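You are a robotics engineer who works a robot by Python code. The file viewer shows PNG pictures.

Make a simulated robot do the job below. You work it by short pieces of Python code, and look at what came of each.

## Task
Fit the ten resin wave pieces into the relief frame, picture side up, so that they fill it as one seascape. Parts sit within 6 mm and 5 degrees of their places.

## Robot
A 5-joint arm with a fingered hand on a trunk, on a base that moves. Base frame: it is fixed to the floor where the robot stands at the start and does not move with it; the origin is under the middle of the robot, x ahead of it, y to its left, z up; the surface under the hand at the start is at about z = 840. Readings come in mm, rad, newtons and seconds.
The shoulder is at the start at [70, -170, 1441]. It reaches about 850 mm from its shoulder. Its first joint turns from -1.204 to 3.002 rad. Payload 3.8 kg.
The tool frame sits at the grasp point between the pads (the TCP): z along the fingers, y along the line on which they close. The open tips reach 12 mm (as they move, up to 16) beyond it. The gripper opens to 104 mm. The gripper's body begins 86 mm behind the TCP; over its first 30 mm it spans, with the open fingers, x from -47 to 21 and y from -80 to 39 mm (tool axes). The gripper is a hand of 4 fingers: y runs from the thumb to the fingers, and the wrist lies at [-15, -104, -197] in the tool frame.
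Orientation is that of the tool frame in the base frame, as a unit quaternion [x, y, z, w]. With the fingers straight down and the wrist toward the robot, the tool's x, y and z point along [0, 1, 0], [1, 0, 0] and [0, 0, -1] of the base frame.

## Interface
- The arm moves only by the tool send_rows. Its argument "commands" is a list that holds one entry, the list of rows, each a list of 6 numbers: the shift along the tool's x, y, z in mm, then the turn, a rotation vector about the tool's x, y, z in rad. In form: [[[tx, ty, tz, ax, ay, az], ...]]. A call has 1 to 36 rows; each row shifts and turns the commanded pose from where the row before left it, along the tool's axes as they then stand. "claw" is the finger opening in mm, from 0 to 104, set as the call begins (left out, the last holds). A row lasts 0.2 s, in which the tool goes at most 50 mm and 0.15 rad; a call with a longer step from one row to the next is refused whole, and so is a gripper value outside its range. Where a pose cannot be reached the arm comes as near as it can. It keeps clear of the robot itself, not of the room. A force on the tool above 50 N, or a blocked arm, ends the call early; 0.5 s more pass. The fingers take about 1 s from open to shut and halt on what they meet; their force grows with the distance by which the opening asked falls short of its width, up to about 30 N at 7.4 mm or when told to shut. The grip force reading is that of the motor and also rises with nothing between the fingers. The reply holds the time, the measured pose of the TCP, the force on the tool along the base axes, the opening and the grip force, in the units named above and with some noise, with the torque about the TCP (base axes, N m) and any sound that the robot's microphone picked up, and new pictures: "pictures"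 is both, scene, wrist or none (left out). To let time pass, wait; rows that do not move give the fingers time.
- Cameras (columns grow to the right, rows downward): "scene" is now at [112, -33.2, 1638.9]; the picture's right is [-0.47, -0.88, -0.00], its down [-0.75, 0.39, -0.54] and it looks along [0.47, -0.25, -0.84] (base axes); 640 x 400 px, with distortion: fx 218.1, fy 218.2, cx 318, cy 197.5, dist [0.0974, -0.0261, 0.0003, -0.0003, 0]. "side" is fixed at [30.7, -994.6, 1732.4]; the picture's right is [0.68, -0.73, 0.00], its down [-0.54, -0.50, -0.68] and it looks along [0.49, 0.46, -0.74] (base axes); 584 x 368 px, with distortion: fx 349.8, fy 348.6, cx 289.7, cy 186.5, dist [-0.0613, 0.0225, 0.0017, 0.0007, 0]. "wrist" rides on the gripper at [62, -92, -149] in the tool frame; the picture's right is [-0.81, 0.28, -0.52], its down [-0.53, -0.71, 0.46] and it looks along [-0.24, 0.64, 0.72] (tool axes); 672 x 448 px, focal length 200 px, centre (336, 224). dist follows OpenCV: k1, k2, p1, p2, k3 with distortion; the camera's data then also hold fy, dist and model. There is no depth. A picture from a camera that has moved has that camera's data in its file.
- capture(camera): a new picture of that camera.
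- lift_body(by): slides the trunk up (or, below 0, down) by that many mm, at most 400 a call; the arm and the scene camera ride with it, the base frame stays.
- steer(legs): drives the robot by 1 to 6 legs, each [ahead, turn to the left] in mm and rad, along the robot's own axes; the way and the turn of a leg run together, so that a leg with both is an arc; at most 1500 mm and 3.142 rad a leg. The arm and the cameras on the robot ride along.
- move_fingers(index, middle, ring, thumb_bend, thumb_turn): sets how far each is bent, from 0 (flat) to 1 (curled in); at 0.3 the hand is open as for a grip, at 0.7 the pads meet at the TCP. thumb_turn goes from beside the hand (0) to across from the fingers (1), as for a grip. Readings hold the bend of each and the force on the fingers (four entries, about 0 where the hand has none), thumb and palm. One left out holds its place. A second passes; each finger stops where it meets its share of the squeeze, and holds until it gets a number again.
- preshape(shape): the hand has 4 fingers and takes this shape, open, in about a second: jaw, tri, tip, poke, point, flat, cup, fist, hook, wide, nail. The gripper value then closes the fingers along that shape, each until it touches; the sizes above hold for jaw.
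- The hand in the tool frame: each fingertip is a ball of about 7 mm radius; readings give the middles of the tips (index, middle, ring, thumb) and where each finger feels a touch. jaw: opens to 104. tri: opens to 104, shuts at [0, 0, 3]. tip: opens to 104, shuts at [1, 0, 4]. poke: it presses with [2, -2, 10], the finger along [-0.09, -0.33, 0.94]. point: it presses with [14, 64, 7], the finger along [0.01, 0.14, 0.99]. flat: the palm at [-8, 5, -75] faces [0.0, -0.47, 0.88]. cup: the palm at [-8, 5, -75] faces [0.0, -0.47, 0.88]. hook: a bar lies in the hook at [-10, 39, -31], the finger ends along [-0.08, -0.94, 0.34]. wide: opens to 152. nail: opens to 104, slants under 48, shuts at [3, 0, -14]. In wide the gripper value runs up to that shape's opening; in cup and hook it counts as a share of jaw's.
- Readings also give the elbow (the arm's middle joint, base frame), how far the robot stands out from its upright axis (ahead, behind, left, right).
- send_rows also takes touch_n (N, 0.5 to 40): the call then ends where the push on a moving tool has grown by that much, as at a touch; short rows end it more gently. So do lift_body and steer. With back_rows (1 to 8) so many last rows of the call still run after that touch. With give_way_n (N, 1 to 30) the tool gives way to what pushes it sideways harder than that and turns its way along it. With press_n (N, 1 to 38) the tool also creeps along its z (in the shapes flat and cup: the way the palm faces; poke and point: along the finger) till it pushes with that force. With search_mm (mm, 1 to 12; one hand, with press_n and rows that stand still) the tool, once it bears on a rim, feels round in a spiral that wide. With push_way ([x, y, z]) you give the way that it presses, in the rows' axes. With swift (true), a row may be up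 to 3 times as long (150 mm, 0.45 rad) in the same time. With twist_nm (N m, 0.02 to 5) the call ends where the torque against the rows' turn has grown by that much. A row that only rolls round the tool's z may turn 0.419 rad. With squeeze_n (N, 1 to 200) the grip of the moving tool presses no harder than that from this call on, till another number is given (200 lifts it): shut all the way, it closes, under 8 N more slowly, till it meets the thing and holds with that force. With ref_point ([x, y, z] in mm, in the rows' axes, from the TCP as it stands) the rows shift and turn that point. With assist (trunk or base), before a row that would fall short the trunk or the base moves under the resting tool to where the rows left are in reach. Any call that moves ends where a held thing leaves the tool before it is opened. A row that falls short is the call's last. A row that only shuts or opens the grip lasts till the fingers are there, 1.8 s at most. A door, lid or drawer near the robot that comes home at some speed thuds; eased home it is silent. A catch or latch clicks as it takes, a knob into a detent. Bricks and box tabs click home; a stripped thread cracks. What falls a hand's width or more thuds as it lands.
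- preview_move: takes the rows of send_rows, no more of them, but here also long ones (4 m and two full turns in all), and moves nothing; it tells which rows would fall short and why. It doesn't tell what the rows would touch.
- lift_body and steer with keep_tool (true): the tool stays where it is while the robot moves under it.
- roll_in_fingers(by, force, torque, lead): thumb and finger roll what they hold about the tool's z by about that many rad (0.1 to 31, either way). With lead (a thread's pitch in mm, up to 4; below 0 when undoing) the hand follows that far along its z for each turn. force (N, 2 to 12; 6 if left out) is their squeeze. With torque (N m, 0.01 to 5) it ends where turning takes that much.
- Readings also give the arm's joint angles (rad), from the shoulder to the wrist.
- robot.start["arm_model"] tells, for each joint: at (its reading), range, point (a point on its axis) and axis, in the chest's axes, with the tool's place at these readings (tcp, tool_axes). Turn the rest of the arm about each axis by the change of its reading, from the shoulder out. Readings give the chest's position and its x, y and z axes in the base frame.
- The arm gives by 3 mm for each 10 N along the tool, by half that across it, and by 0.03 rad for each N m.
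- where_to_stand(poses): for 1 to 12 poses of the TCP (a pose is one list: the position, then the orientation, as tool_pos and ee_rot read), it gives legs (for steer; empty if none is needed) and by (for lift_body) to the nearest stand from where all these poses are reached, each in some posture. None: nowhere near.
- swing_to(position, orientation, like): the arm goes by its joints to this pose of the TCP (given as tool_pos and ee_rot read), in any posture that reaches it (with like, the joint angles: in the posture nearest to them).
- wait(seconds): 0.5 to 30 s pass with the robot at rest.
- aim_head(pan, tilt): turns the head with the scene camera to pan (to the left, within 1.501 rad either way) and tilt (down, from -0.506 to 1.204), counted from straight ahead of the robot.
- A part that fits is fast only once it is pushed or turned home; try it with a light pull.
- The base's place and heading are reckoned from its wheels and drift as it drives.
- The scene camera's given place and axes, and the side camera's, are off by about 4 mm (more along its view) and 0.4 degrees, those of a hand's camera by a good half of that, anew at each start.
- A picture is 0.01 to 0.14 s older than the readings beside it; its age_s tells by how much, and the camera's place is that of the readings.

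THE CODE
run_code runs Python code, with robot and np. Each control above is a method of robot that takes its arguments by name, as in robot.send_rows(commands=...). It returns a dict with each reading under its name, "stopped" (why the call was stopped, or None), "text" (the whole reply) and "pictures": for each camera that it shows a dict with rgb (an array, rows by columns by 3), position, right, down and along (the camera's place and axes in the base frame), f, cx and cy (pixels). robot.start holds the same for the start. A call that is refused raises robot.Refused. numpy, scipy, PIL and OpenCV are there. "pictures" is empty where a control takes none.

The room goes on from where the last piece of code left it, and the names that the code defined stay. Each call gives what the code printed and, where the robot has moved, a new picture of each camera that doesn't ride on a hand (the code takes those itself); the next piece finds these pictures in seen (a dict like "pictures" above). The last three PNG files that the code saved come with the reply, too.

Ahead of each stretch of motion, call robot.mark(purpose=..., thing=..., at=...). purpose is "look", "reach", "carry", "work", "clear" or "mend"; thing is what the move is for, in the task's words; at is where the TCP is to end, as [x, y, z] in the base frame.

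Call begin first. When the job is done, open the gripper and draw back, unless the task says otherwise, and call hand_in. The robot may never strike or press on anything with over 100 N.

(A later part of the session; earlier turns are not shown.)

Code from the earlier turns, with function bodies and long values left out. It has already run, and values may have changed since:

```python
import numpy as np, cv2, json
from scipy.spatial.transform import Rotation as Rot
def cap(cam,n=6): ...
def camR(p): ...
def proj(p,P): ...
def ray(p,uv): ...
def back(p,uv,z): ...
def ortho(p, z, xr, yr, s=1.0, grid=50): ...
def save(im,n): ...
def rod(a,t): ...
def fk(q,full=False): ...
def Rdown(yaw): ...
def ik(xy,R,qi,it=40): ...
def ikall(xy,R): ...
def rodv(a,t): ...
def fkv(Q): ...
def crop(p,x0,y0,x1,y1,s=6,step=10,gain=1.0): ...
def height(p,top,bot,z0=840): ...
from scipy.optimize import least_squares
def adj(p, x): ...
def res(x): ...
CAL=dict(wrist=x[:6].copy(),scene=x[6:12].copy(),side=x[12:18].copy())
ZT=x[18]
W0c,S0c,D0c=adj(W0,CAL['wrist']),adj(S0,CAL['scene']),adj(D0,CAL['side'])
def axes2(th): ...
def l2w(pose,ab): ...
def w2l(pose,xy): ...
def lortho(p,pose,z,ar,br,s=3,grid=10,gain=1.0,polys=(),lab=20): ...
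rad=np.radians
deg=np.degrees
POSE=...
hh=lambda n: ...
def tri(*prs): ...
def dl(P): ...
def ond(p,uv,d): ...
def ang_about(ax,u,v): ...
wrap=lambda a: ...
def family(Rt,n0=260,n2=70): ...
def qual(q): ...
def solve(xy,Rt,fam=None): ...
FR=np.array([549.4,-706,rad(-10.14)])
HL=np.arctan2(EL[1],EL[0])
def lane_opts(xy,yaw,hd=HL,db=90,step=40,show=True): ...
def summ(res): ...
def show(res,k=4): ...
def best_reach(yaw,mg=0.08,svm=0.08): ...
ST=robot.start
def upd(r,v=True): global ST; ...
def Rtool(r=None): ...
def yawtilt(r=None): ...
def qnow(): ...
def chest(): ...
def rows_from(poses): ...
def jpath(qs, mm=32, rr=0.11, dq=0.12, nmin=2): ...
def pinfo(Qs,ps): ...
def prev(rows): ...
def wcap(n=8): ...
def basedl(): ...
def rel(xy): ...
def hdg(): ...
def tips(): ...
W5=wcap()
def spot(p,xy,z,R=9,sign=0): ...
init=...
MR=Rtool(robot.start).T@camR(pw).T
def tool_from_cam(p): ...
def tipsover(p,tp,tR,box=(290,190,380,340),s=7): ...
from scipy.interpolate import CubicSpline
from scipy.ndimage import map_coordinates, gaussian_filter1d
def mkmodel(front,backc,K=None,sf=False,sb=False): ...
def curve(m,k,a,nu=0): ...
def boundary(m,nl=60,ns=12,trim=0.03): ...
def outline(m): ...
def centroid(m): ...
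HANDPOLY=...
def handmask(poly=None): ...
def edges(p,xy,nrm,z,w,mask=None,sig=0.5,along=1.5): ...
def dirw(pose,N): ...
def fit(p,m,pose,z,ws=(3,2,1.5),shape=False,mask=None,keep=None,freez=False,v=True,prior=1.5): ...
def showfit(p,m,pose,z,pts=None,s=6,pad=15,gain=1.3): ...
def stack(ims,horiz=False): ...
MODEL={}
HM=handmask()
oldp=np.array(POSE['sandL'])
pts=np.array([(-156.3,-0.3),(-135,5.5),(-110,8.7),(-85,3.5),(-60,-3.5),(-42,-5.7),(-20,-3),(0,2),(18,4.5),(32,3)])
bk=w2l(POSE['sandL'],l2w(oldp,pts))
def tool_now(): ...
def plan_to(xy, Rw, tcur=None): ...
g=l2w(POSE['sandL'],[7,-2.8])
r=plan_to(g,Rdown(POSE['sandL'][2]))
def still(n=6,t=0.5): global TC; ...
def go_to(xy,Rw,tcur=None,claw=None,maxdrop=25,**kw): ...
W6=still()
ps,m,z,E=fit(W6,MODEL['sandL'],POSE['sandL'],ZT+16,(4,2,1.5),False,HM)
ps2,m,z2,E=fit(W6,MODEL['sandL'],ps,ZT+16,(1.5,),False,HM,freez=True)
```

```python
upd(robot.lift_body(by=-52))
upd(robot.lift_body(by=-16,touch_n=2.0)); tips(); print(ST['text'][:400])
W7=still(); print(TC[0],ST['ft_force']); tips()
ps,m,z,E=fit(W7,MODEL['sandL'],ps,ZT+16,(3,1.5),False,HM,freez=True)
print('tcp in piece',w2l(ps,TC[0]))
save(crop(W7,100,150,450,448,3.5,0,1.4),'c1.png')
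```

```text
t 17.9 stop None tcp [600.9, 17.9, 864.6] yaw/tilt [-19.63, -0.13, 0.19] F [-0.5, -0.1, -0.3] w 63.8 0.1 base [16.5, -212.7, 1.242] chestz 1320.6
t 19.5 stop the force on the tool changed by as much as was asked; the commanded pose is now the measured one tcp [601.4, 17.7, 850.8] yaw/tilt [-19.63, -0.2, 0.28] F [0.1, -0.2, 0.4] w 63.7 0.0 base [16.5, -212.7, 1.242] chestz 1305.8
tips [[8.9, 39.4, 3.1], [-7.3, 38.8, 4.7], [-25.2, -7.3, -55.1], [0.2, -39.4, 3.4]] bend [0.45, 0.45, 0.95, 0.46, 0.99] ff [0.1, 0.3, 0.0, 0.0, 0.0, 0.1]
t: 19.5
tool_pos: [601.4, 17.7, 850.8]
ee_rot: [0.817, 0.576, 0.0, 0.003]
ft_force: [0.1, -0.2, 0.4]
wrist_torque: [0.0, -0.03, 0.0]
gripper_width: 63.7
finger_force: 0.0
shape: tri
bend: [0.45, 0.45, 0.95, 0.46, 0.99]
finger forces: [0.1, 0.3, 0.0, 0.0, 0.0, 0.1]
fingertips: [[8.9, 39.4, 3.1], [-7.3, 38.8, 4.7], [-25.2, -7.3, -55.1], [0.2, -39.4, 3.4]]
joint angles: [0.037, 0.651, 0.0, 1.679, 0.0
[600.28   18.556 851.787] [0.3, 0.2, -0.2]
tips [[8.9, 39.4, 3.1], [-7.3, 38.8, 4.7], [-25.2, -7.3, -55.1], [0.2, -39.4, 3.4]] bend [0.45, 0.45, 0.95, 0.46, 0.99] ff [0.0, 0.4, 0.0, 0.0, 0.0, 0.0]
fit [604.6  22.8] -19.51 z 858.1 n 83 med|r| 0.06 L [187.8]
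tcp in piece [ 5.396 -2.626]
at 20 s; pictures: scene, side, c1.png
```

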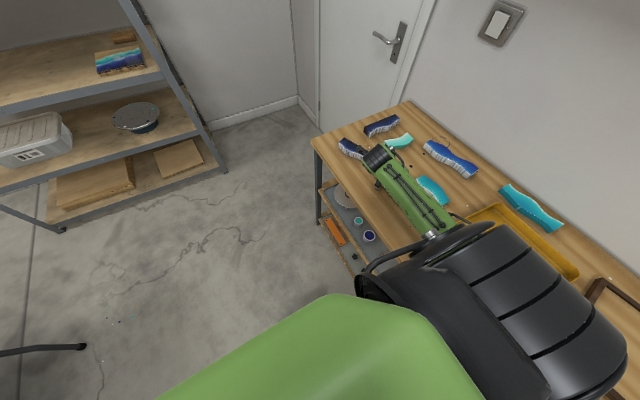

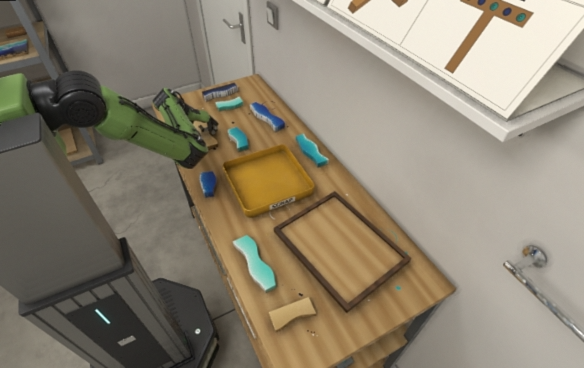

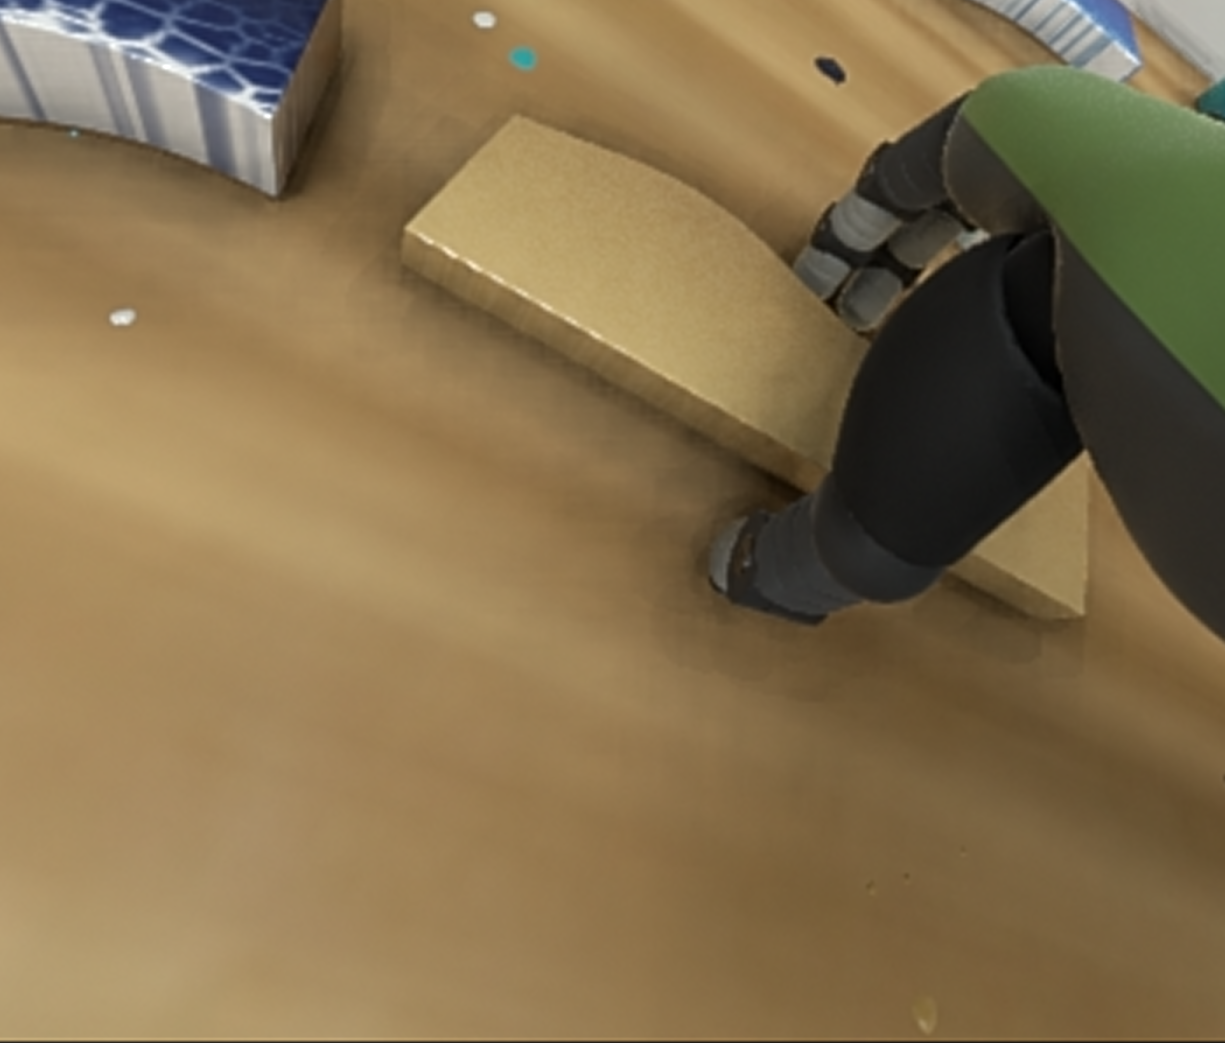

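```python
Z6=[0,0,0,0,0,0]
upd(robot.lift_body(by=3.8))
upd(robot.send_rows(commands=[[Z6]],claw=0,squeeze_n=12)); tips()
W8=still(); T8=TC; print(TC[0]); tips()
ps8,m,z,E=fit(W8,MODEL['sandL'],ps,858.1,(3,1.5),False,HM,freez=True); print('tcp in piece',w2l(ps8,TC[0]))
robot.mark(purpose='carry',thing='long sand wave piece',at=[475,-640,868])
upd(robot.lift_body(by=85)); 
W9=still(); T9=TC; print(TC[0]); tips()
ps9,m,z9,E=fit(W9,MODEL['sandL'],ps8,z+T9[0][2]-T8[0][2],(3,1.5),False,HM,freez=True); print('tcp in piece',w2l(ps9,TC[0]),z9-TC[0][2])
save(np.hstack([crop(W8,180,150,450,380,3,10,1.4),crop(W9,180,150,450,380,3,10,1.4)]),'c1.png')
save(showfit(W9,m,ps9,z9,E),'c2.png')
```

```text
t 20.6 stop None tcp [601.7, 17.7, 855.1] yaw/tilt [-19.63, -0.13, 0.19] F [0.2, -0.5, 0.2] w 63.8 0.0 base [16.5, -212.7, 1.242] chestz 1310.0
t 22.5 stop None tcp [601.9, 17.8, 855.0] yaw/tilt [-19.63, -0.13, 0.19] F [0.4, 0.6, 0.2] w 37.8 11.9 base [16.5, -212.7, 1.242] chestz 1310.0
tips [[7.9, 27.9, 3.7], [-9.4, 23.9, 3.8], [-25.1, -6.3, -60.4], [0.9, -25.3, 2.0]] bend [0.54, 0.57, 0.98, 0.55, 1.0] ff [4.4, 6.1, 0.0, 0.0, 10.3, 0.0]
[601.293  17.037 855.369]
tips [[9.2, 26.9, 4.1], [-9.4, 24.0, 3.3], [-24.4, -6.2, -62.9], [1.1, -24.8, 3.3]] bend [0.55, 0.58, 1.0, 0.56, 1.0] ff [4.2, 6.2, 0.0, 0.1, 10.0, 0.1]
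fit [602.6  22. ] -19.66 z 858.6 n 84 med|r| 0.1 L [187.8]
tcp in piece [5.101 0.432]
t 24.6 stop None tcp [602.8, 18.3, 941.1] yaw/tilt [-19.63, -0.23, 0.12] F [-0.7, 0.6, -1.5] w 36.2 12.1 base [16.5, -212.7, 1.242] chestz 1396.9
[601.006  17.702 940.96 ]
tips [[9.2, 26.9, 4.1], [-9.4, 24.0, 3.3], [-25.2, -4.9, -64.5], [0.5, -24.9, 2.8]] bend [0.55, 0.58, 1.0, 0.57, 1.0] ff [4.1, 6.2, 0.1, 0.1, 10.2, 0.1]
fit [601.6  22.2] -18.36 z 944.4 n 81 med|r| 0.22 L [187.8]
tcp in piece [4.426 0.807] 3.4708362662923946
at 25 s; pictures: scene, side, c1.png, c2.png
```

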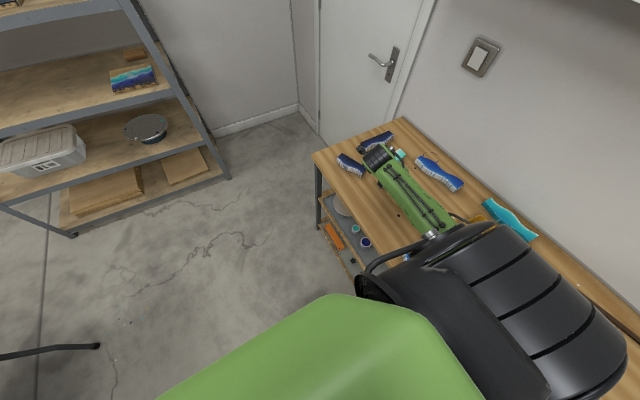

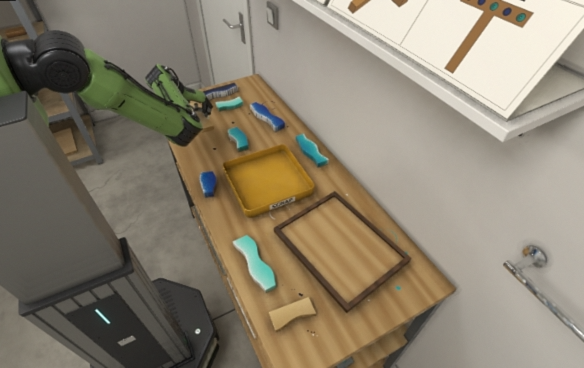

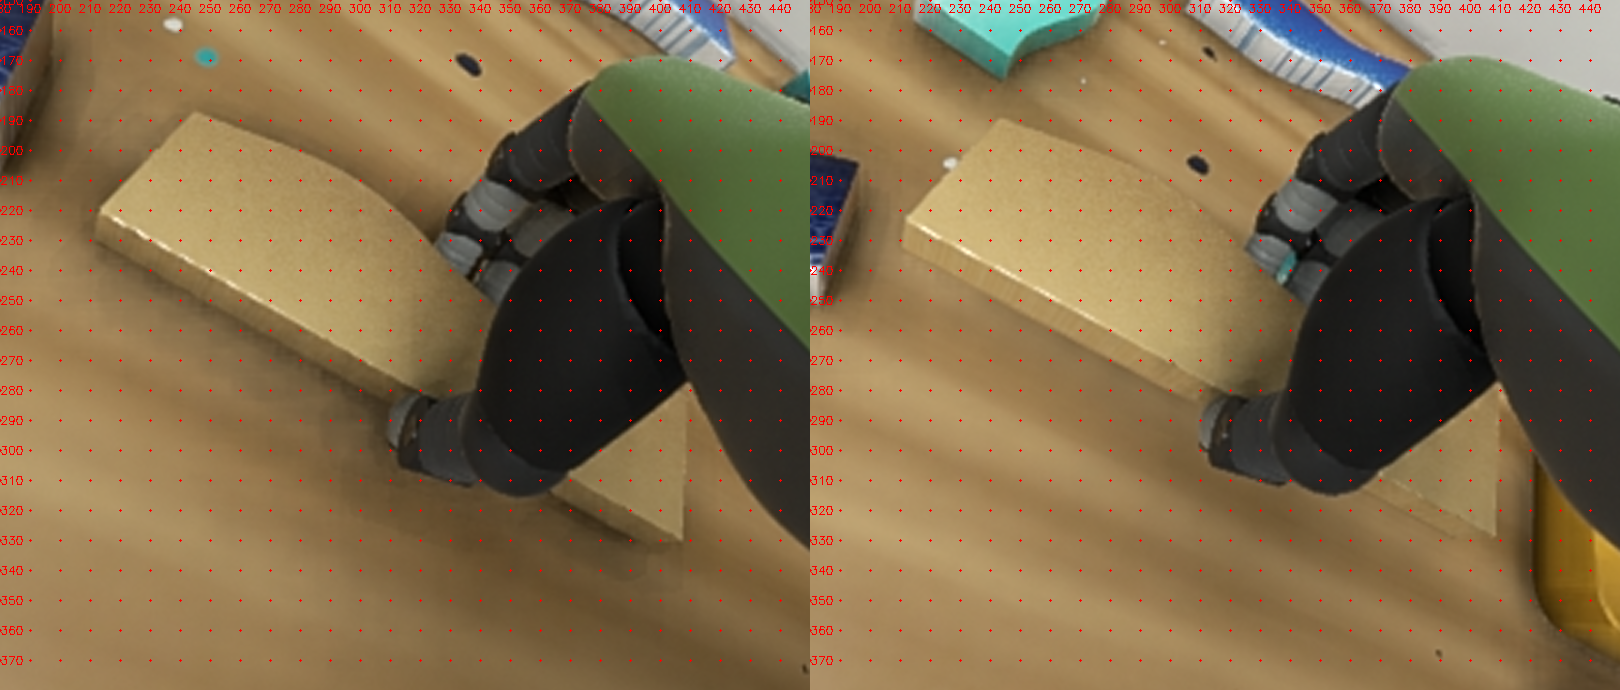

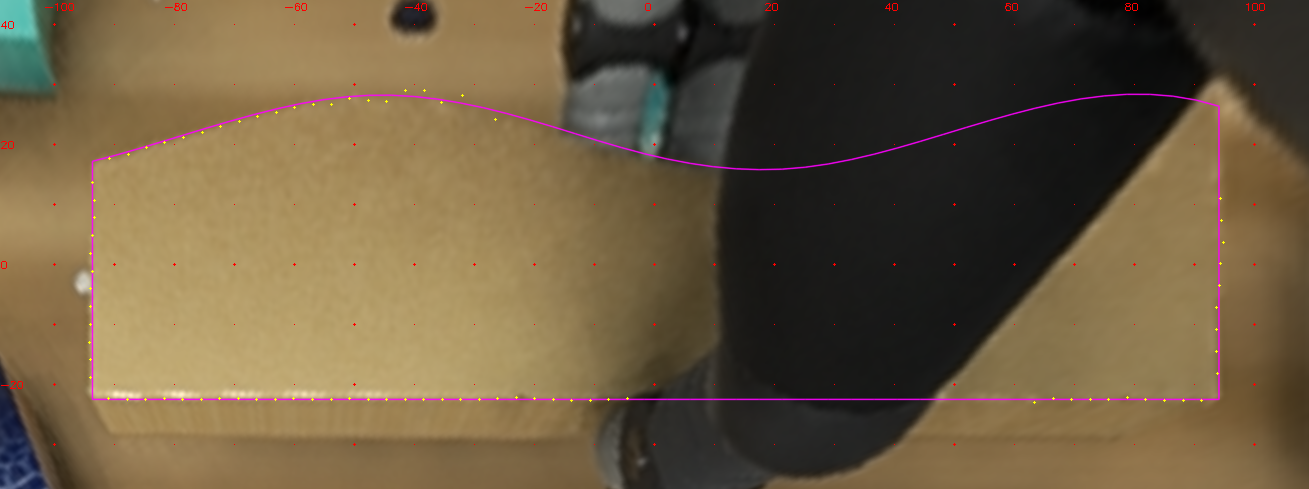

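```python
def unadj(p,x):
    R=Rot.from_rotvec(x[3:6]).as_matrix()@camR(p); q=dict(p); q['right'],q['down'],q['along']=R; q['position']=p['position']-R.T@x[:3]; return q
CW0=CAL['wrist'].copy()
VW={0:W0c,5:W5,6:W6,7:W7,8:W8,9:W9}; RAW={k:unadj(v,CW0) for k,v in VW.items()}
sp0={'w1':(712.8,182),'w2':(695.9,118.3),'teal':(687.4,106.2),'k1':(738.6,4.6),'k2':(828.2,2.7),'w3':(594.3,154.8),'k3':(513.6,-128),'w4':(819.6,32.8),'ye':(716,205)}
OB=[]
for k,xy in sp0.items():
    for v,W in VW.items():
        if v==0 and k not in('k1','k2','k3'): continue
        x0=init[(k,0)] if v==0 else xy
        uv=proj(W,np.r_[x0,842.]); 
        if not(8<uv[0]<664 and 8<uv[1]<440) or HM[int(uv[1]),int(uv[0])] or (v==9 and k=='w2') or (v==9 and k=='teal') or k=='ye': continue
        uv,c,dm=spot(W,x0,842.5,7 if k in('k3','w3','w4','w2','teal') else 11)
        if dm>40 and np.linalg.norm(c-x0)<4: OB.append((k,v,uv))
print([(k,v) for k,v,_ in OB])
names=sorted(set(o[0] for o in OB))
def mv(p,x):
    R=Rot.from_rotvec([0,0,x[2]]).as_matrix(); q=dict(p); c=np.array([600,0,0.])
    q['position']=R@(p['position']-c)+c+[x[0],x[1],0]
    for k in('right','down','along'): q[k]=R@p[k]
    return q
fe=proj(W8,np.r_[l2w(ps8,[3,-22.5]),858.6]); be=proj(W8,np.r_[l2w(ps8,[-4,curve(MODEL['sandL'],'b',-4.)]),858.6])
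def res(x):
    cs={v:adj(RAW[v],x[:6]) for v in RAW}; cs[5]=mv(cs[5],x[6:9]); cs[0]=mv(cs[0],x[9:12]); P=x[12:].reshape(-1,2); r=[]
    for k,v,uv in OB: r+=list((proj(cs[v],np.r_[P[names.index(k)],840.])-uv)/0.15)
    yf=(T8[1].T@(back(cs[8],fe,856)[0]-T8[0]))[1]; yb=(T8[1].T@(back(cs[8],be,856)[0]-T8[0]))[1]
    r.append(((yf+yb)/2-(27.3-25)/2)/0.7)
    r+=list(x[:3]/[2,2,3])+list(x[3:6]/0.004)+list(x[6:9]/[1,1,0.003])+list(x[9:12]/[8,8,0.015])
    return np.array(r)
s=least_squares(res,np.r_[CW0,np.zeros(6),np.ravel([sp0[k] for k in names])],loss='soft_l1',x_scale='jac')
cov=np.linalg.inv(s.jac.T@s.jac); print(s.x[:3],s.x[3:6]*1000,'sd',np.sqrt(np.diag(cov))[:6]*[1,1,1,1e3,1e3,1e3]); print(s.x[6:12]); print((s.fun[:2*len(OB)]*0.15).round(2), s.fun[2*len(OB)])
print('in tool axes',MR@s.x[:3]); CW1=s.x[:6].copy()
```

```text
[('w1', 5), ('w1', 6), ('w1', 7), ('w1', 8), ('w1', 9), ('w2', 5), ('w2', 6), ('w2', 7), ('w2', 8), ('teal', 5), ('teal', 6), ('teal', 7), ('teal', 8), ('k1', 0), ('k1', 5), ('k1', 6), ('k1', 8), ('k1', 9), ('k2', 5), ('k2', 6), ('k2', 8), ('k2', 9), ('w3', 5), ('w3', 6), ('w3', 7), ('w3', 8), ('w3', 9), ('k3', 0), ('k3', 5), ('k3', 6), ('k3', 7), ('k3', 8), ('k3', 9), ('w4', 5), ('w4', 6), ('w4', 8), ('w4', 9)]
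[ 0.482 -0.952  2.245] [ 2.194  1.072 -0.015] sd [1.795 1.315 0.901 2.814 2.158 3.011]
[-0.592 -0.252  0.001  4.263  2.129  0.013]
[ 0.   -0.01  0.05  0.37  1.85  0.11 -1.18 -0.31 -0.05 -0.09 -0.06 -0.01  0.11  0.45  1.23 -0.03 -1.01 -0.12 -0.05 -0.01  0.1   0.41  1.17 -0.06 -1.03 -0.09
  0.08 -0.85  0.03  0.08  0.11  0.45 -0.64 -0.08  0.05 -0.06 -0.    0.01  0.08  0.27 -0.48 -0.23  0.12  0.    0.1   0.01 -0.03  0.66  2.5  -0.58 -1.42  0.22
 -0.18 -0.15 -0.02  0.09 -0.    0.09  0.06  0.66  0.02 -0.83 -1.41 -0.27  0.04  0.14 -0.1  -0.27  0.31  0.66 -0.34  0.01  0.3  -0.03] -0.3148639018793098
in tool axes [-0.43   2.259  0.943]
at 25 s; pictures: none, as the robot has not moved
```

```python
vs=list(RAW)
def mv3(p,x):
    R=Rot.from_rotvec(x[3:6]).as_matrix(); q=dict(p); q['position']=p['position']+x[:3]
    for k in('right','down','along'): q[k]=R@p[k]
    return q
nS=2*len(names)
def res(x):
    nu=x[12+nS:].reshape(-1,6)
    cs={v:mv3(adj(RAW[v],x[:6]),nu[vs.index(v)]) for v in RAW}; c8=adj(RAW[8],x[:6]); cs[5]=mv(cs[5],x[6:9]); cs[0]=mv(cs[0],x[9:12]); P=x[12:12+nS].reshape(-1,2); r=[]
    for k,v,uv in OB: r+=list((proj(cs[v],np.r_[P[names.index(k)],840.])-uv)/0.12)
    yf=(T8[1].T@(back(c8,fe,856)[0]-T8[0]))[1]; yb=(T8[1].T@(back(c8,be,856)[0]-T8[0]))[1]
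    r.append(((yf+yb)/2-(27.3-25)/2)/0.7)
    r+=list(x[:3]/[2,2,3])+list(x[3:6]/0.004)+list(x[6:9]/[1,1,0.003])+list(x[9:12]/[8,8,0.015])+list((nu/[.5,.5,.5,.0015,.0015,.0015]).ravel())
    return np.array(r)
s=least_squares(res,np.r_[CW1,np.zeros(6),np.ravel([sp0[k] for k in names]),np.zeros(6*len(vs))],loss='soft_l1',x_scale='jac')
cov=np.linalg.inv(s.jac.T@s.jac); print(s.x[:3],s.x[3:6]*1000,'sd',np.sqrt(np.diag(cov))[:6]*[1,1,1,1e3,1e3,1e3]); print(s.x[6:12]); print(np.abs(s.fun[:2*len(OB)]*0.12).max(), s.fun[2*len(OB)])
print(s.x[12+nS:].reshape(-1,6)*[1,1,1,1e3,1e3,1e3]); print('in tool axes',MR@s.x[:3]); CW2=s.x[:6].copy()
print(dict(zip(names,s.x[12:12+nS].reshape(-1,2).round(1).tolist())))
for v in (5,6,7): 
    W=adj(RAW[v],CW2); fit(W,MODEL['sandL'],POSE['sandL'],856,(4,2,1.5),False,HM,freez=True)
```

```text
[ 0.072 -0.511  3.021] [5.778 0.962 1.66 ] sd [1.711 1.256 1.652 2.867 2.672 3.472]
[-0.369  0.055  0.     4.263  1.697  0.01 ]
0.39510662636647 -0.16872493591734944
[[ 0.015  0.006  0.027  0.126 -0.166  0.048]
 [-0.088  0.014 -0.033 -0.481  0.159  0.063]
 [-0.38  -0.187  0.049  0.32   0.743 -0.358]
 [ 0.92  -0.692  0.013 -0.596 -0.26  -0.359]
 [ 0.024  0.533 -0.336  1.242 -0.919  1.195]
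 [-0.09   0.212  0.168 -0.281 -0.032 -0.363]]
in tool axes [-0.522  2.332  1.918]
{'k1': [741.1, 3.8], 'k2': [831.3, 1.8], 'k3': [515.3, -129.2], 'teal': [689.4, 105.6], 'w1': [714.6, 181.3], 'w2': [697.8, 117.7], 'w3': [596.0, 153.9], 'w4': [823.2, 32.5]}
fit [608.2  21.8] -19.6 z 856.5 n 122 med|r| 0.04 L [187.8]
fit [608.1  21.6] -19.44 z 856.8 n 88 med|r| 0.05 L [187.8]
fit [606.5  22.1] -19.48 z 857.3 n 83 med|r| 0.05 L [187.8]
at 25 s; pictures: none, as the robot has not moved
```

```python
CAL['wrist']=CW2; ZT=840.
W5=adj(RAW[5],CW2); POSE['sandL'],MODEL['sandL'],z,E=fit(W5,MODEL['sandL'],POSE['sandL'],856,(4,2,1.5),True,HM)
HELD=[(672,165),(535,200),(445,178),(400,164),(372,173),(343,192),(326,210),(320,232),(334,247),(339,256),(336,278),(306,280),(304,303),(335,318),(358,320),(372,311),(410,281),(425,318),(472,352),(486,402),(516,448),(672,448)]
HMH=handmask(HELD)
def inframe(p,R,t):
    q=dict(p); q['position']=R.T@(p['position']-t)
    for k in('right','down','along'): q[k]=R.T@p[k]
    return q
P90=np.array([0,0,np.pi/2])
def pose2RT(ps,z):
    ea,eb=axes2(ps[2]); return np.array([[ea[0],ea[1],0],[eb[0],eb[1],0],[0,0,1]]).T,np.r_[ps[:2],z]
def RT2pose(R,t): return np.r_[t[:2],np.arctan2(R[1,0],R[0,0])+np.pi/2]
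def fit6(p,m,R,t,ws=(3,2,1.2),mask=None,keep=None,v=True,tilt=0.04,zs=2.0):
    P,N=boundary(m); z0=t[2]
    for w in ws:
        c=inframe(p,R,t); E,ok,g=edges(c,P,N,0,w,mask)
        if keep is not None: ok&=keep(P,N)
        D=(np.c_[E,np.zeros(len(E))]-c['position'])@R.T
        def up(x): return R@Rot.from_rotvec(x[3:]*0.01).as_matrix(),t+x[:3]
        def rs(x):
            R2,t2=up(x); o=R2.T@(p['position']-t2); d=D@R2; X=o[:2]-d[:,:2]*(o[2]/d[:,2])[:,None]
            return np.r_[np.sum((X-P)*N,1)[ok]/0.2,R2[2,:2]/tilt,(t2[2]-z0)/zs]
        s=least_squares(rs,np.zeros(6),loss='cauchy'); R,t=up(s.x)
    r=s.fun[:ok.sum()]*0.2
    if v: print('fit6',t.round(1),'th',round(deg(RT2pose(R,t)[2]),2),'tilt a,b',deg(R[2,:2]).round(2),'n',ok.sum(),'med',np.median(np.abs(r)).round(2))
    return R,t,E[ok]
W9=adj(RAW[9],CW2); R_,t_=pose2RT(ps9,T9[0][2]+1.5)
R_,t_,E=fit6(W9,MODEL['sandL'],R_,t_,(4,3,2,1.2),HMH)
INH=(T9[1].T@R_,T9[1].T@(t_-T9[0])); print(INH)
save(showfit(inframe(W9,R_,t_),MODEL['sandL'],P90,0,E),'c1.png')
print('cabinet',dl(ond(S0c,(600,103),962)),[dl(back(S0c,(640,128),z)[0]) for z in (850,900,950)])
robot.mark(purpose='look',thing='floor behind the base',at=list(ST['tool_pos']))
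r=upd(robot.aim_head(pan=-1.5,tilt=0.6))
```

```text
fit [608.4  21.9] -19.62 z 856.0 n 122 med|r| 0.04 L [187.8]
fit6 [604.6  22.2 942.5] th -19.05 tilt a,b [1.37 0.36] n 81 med 0.09
(array([[-1.   ,  0.008,  0.02 ],
       [ 0.008,  1.   , -0.005],
       [-0.02 , -0.005, -1.   ]]), array([ 5.412,  1.903, -1.509]))
cabinet [  962. -1690.   823.] [array([  736., -1674.,   850.]), array([  696., -1568.,   900.]), array([  657., -1462.,   950.])]
t 26.8 stop None tcp [602.2, 17.9, 941.2] yaw/tilt [-19.63, -0.23, 0.12] F [0.5, 0.5, -1.6] w 36.2 11.8 base [16.5, -212.7, 1.242] chestz 1397.0
at 27 s; pictures: scene, side, c1.png
```

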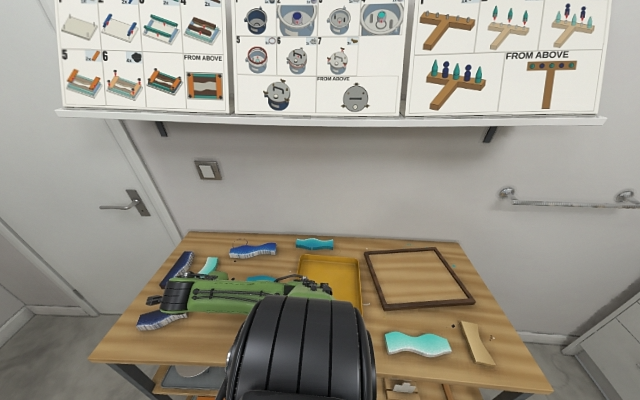

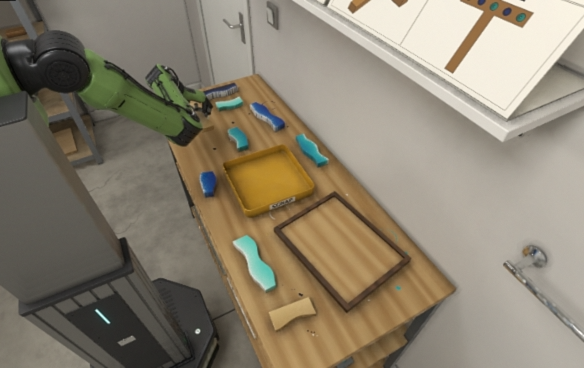

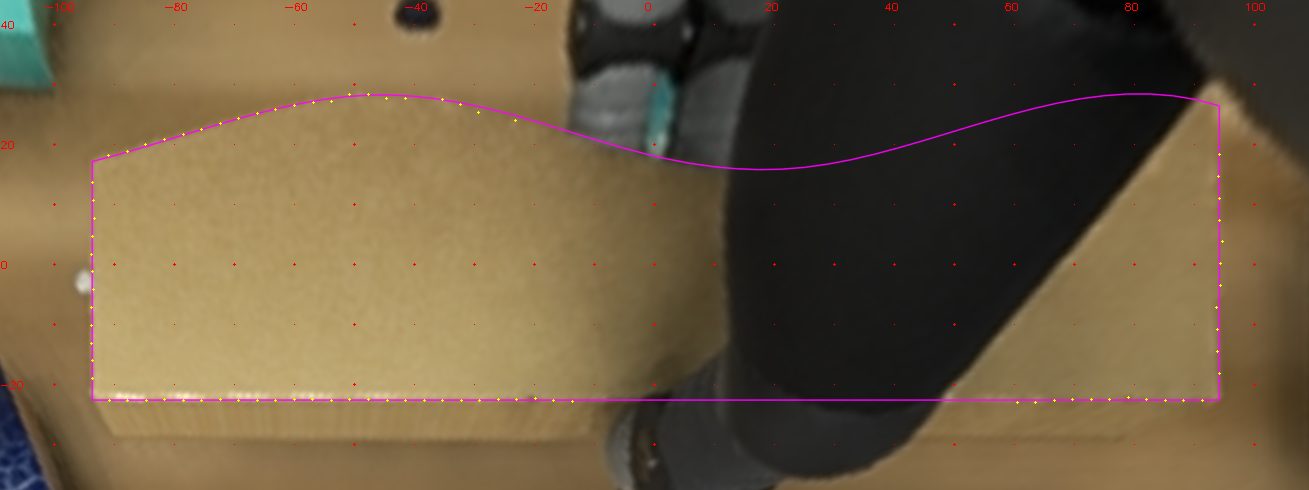

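```python
def tool_for(piece_pose,inh):
    # upright tool pose (xy, R) that puts the held piece at piece_pose
    Ri,ti=inh; R=Rdown(0.); th=RT2pose(R@Ri,ti)[2]; R=Rdown(piece_pose[2]-th)
    return np.array(piece_pose[:2])-(R@ti)[:2],R
def slotpose(ab,FRp=None):
    F=FR if FRp is None else FRp; return np.r_[l2w(F,ab[:2]),F[2]+(ab[2] if len(ab)>2 else 0)]
xy,Rw=tool_for(slotpose((-56,-87)),INH); print(xy,rel(xy),basedl())
robot.mark(purpose='carry',thing='long sand wave piece',at=[float(xy[0]),float(xy[1]),868])
upd(robot.steer(legs=[[float(rel(xy)[0]-474),float(HL-hdg())]])); print(basedl(),rel(xy))
q,dz=plan_to(xy,Rw); print(q,dz,qual(q))
W10=still(); T10=TC
save(crop(W10,0,0,672,448,2,0,1.2),'c1.png')
```

```text
[ 470.751 -640.527] [-257.923 -568.555] [  83.47 -196.34   71.16]
t 31.0 stop None tcp [358.4, -691.5, 939.8] yaw/tilt [-19.95, -0.29, 0.22] F [0.3, -0.8, -2.2] w 35.7 12.0 base [-228.3, -918.9, 1.238] chestz 1396.1
[  76.65 -943.74   70.93] [ 491.385 -569.328]
[ 0.363  0.651  1.106 -1.306  1.234] -12.53952648934711 {'z': -468, 'sv': np.float64(0.165), 'mg': np.float64(0.7), 'el': 226}
at 31 s; pictures: scene, side, c1.png
```

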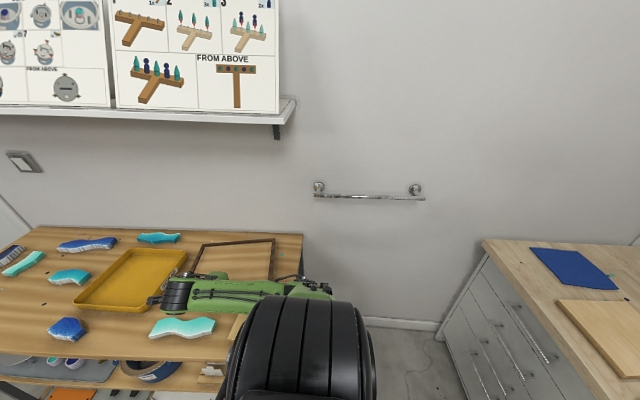

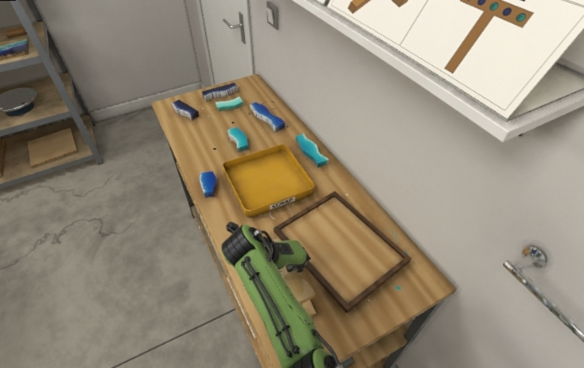

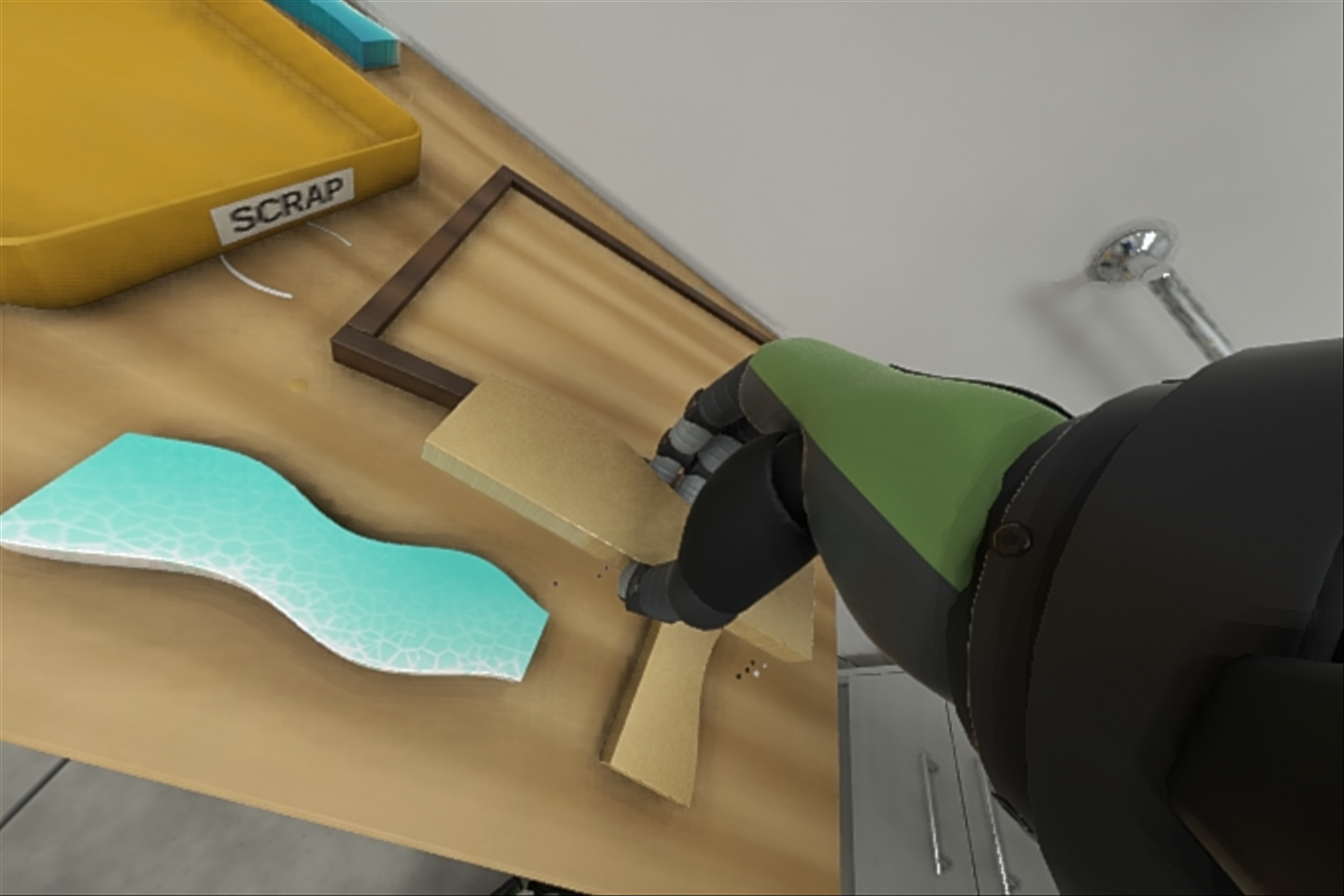

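```python
save(lortho(W10,FR,858,(-190,60),(-150,150),4,gain=1.5),'c1.png')
MODEL['mintL']=mkmodel([(-94,-24),(-82,-25),(-60,-20),(-35,-15.5),(-10,-20),(15,-28),(38,-31.5),(65,-27),(93,-21)],[(-94,24),(-75,30),(-55,32.5),(-30,26),(0,17.5),(25,23),(47,27.5),(70,22),(93,12)])
save(showfit(W10,MODEL['mintL'],POSE['mintL'],859),'c2.png')
save(crop(W10,150,70,290,220,7,10,1.6),'c3.png')
```

```text
at 31 s; pictures: c1.png, c2.png, c3.png
```

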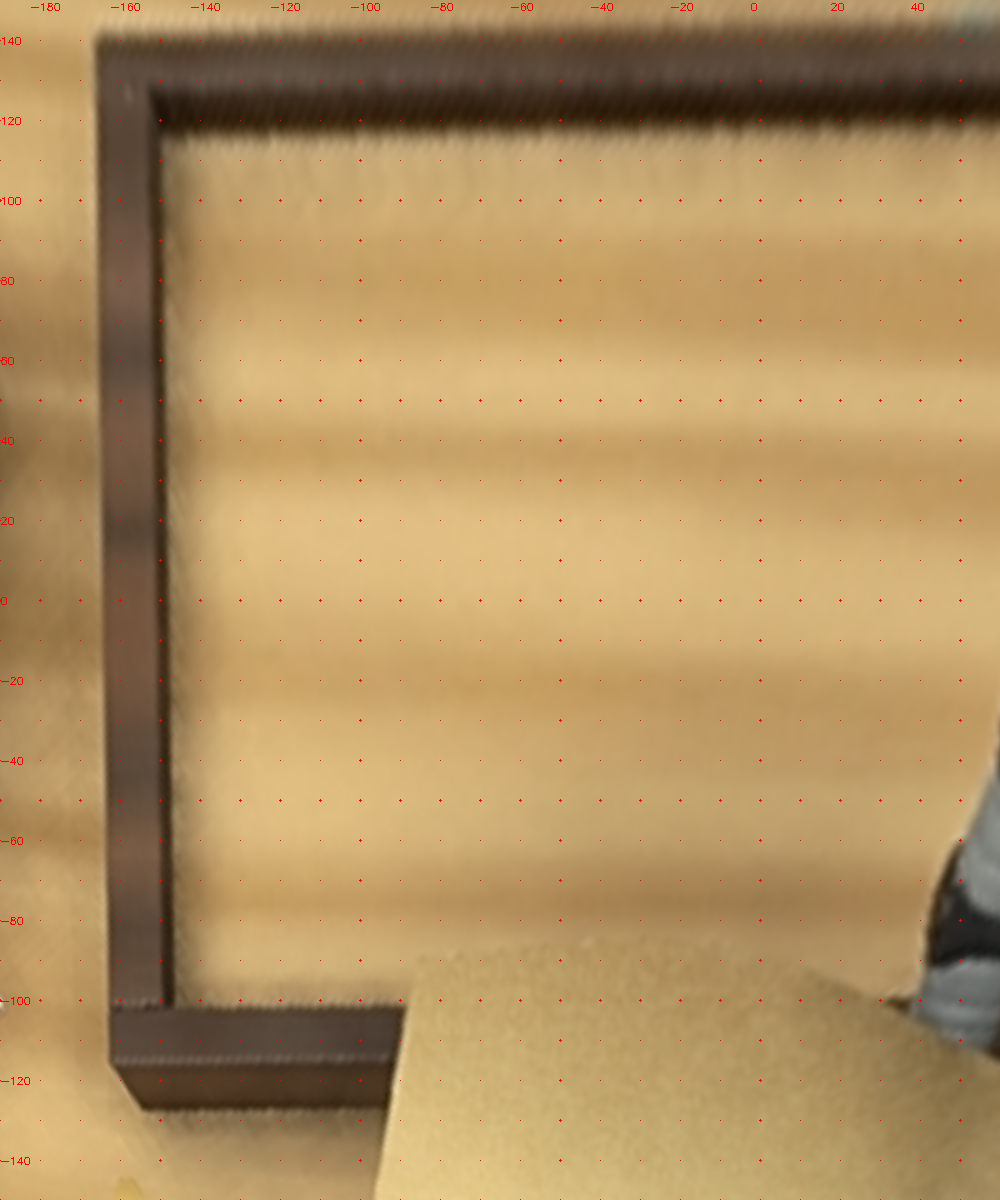

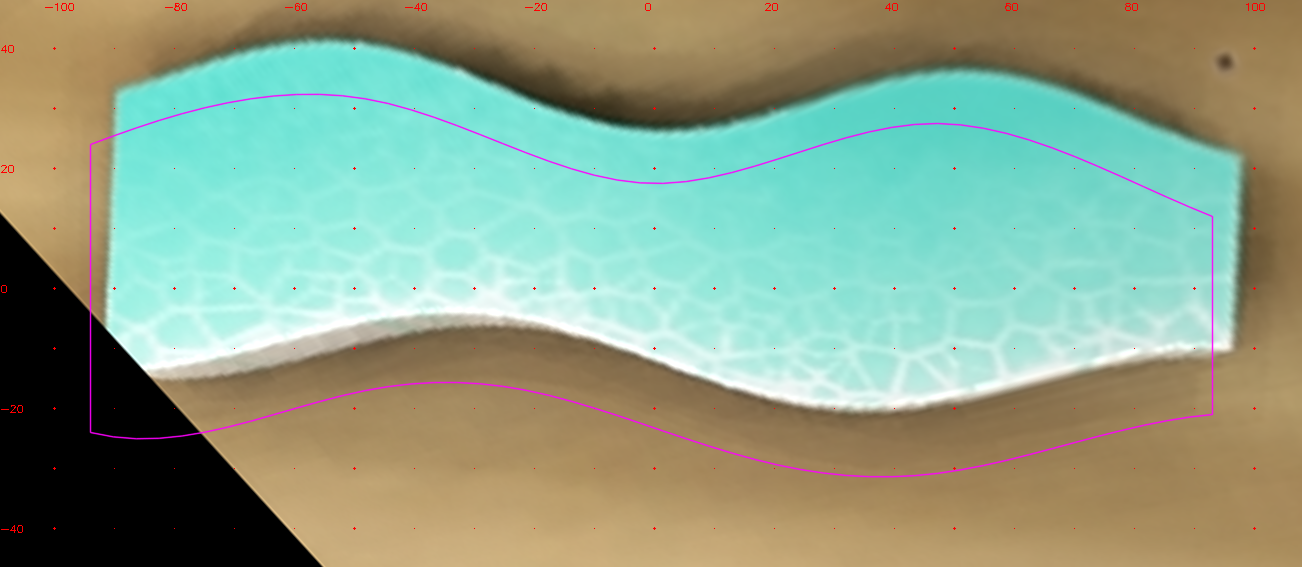

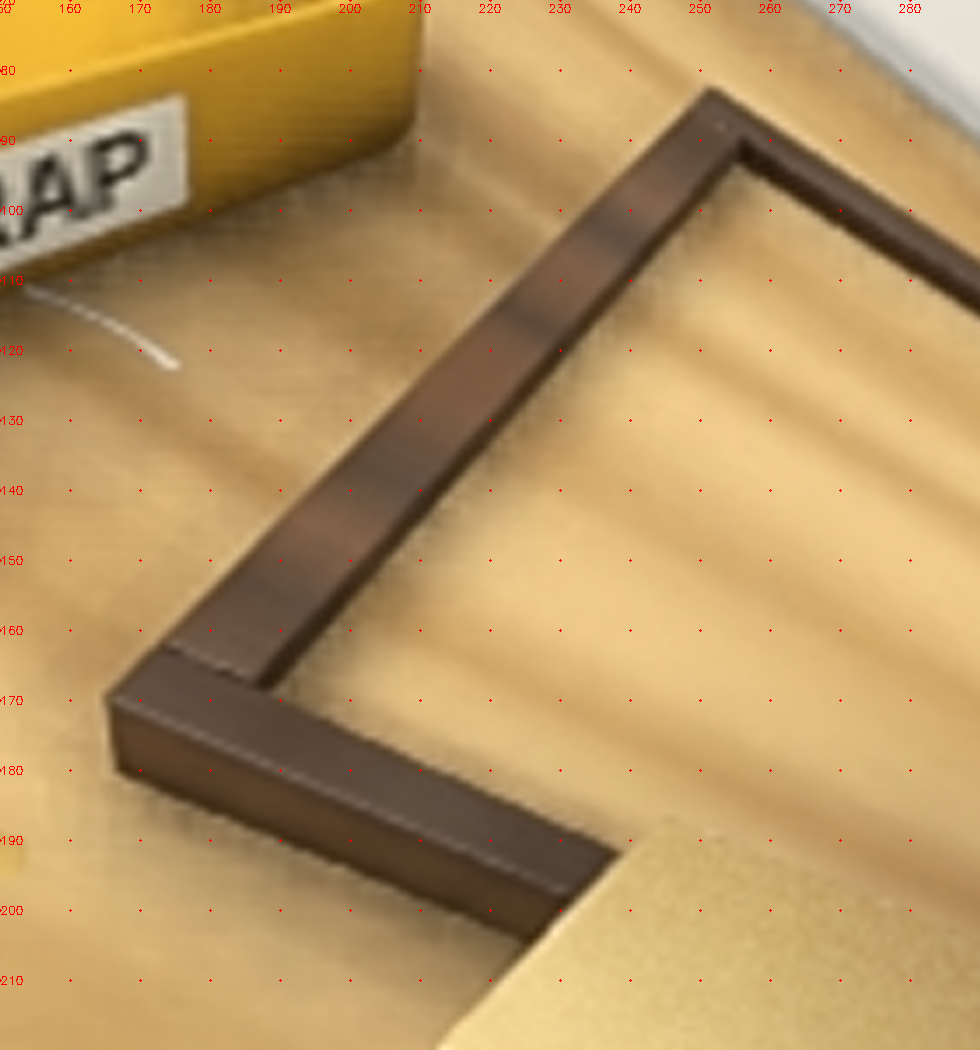

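```python
print('cam in frame',w2l(FR,W10['position']),W10['position'][2])
print('outer',height(W10,(165.2,169.3),(166.8,180)))
c=np.r_[w2l(FR,W10['position']),W10['position'][2]]
def frame_fit(p,F,dims,z,ws=(3,1.5),mask=None,sides='LFBR',free=(),which='io',rng_=None,v=True,excl=None):
    # dims: inner length, inner depth, rim width
    F=np.array(F,float); dims=np.array(dims,float)
    def pts(d):
        P=[];N=[];tag=[]
        for k,o in (('i',0),('o',d[2])):
            if k not in which: continue
            A,B=d[0]/2+o,d[1]/2+o; u=np.linspace(-0.96,0.96,60)
            for s,pp,nn in (('L',np.c_[-A+0*u,u*d[1]/2],(-1,0)),('R',np.c_[A+0*u,u*d[1]/2],(1,0)),('F',np.c_[u*d[0]/2,-B+0*u],(0,-1)),('B',np.c_[u*d[0]/2,B+0*u],(0,1))):
                if s in sides or s+k in sides.split(): P.append(pp); N.append(np.tile(nn,(60,1))); tag+=[s+k]*60
        return np.vstack(P),np.vstack(N).astype(float),np.array(tag)
    for w in ws:
        P,N,tag=pts(dims); E,ok,g=edges(p,l2w(F,P),dirw(F,N),z,w,mask)
        if rng_ is not None: ok&=rng_(P,tag)
        if excl is not None: ok&=excl(proj(p,np.c_[E,np.full(len(E),z)]))
        sd=np.array([3 if i in free else 1e-3 for i in range(3)])
        def rs(x):
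            P2,N2,_=pts(dims+x[3:]); return np.r_[np.sum((w2l(F+x[:3]*[1,1,.01],E)-P2)*N2,1)[ok]/0.3,x[:3]/20,x[3:]/sd]
        s=least_squares(rs,np.zeros(6),loss='cauchy'); F=F+s.x[:3]*[1,1,.01]; dims=dims+s.x[3:]
    r=s.fun[:ok.sum()]*0.3
    if v: print('frame',F[:2].round(1),round(deg(F[2]),2),dims.round(1),{t:(int((tag[ok]==t).sum()),round(float(np.median(r[tag[ok]==t])),2)) for t in sorted(set(tag[ok]))})
    return F,dims,w2l(F,E[ok])
def rect(A,B): return np.array([(-A,-B),(A,-B),(A,B),(-A,B)])
# heights from the walls' apparent widths at z=858
for nm,top,bot in (('front outer',-115.3,-127.2),('back inner',127.5,117.5)):
    print(nm,(c[2]-858)*((top-c[1])/(bot-c[1])-1))
print('left inner',(c[2]-858)*((-151.5-c[0])/(-148.3-c[0])-1))
save(lortho(D0c,FR,856,(-185,185),(-150,150),4,gain=1.5),'c1.png')
```

```text
cam in frame [ -57.136 -270.162] 1086.089635275347
outer (np.float64(18.9), array([-0. ,  0.1]), array([ 463.9, -526. ]))
front outer 18.985985561235516
back inner 5.883730601531094
left inner 8.006349284187735
at 31 s; pictures: c1.png
```

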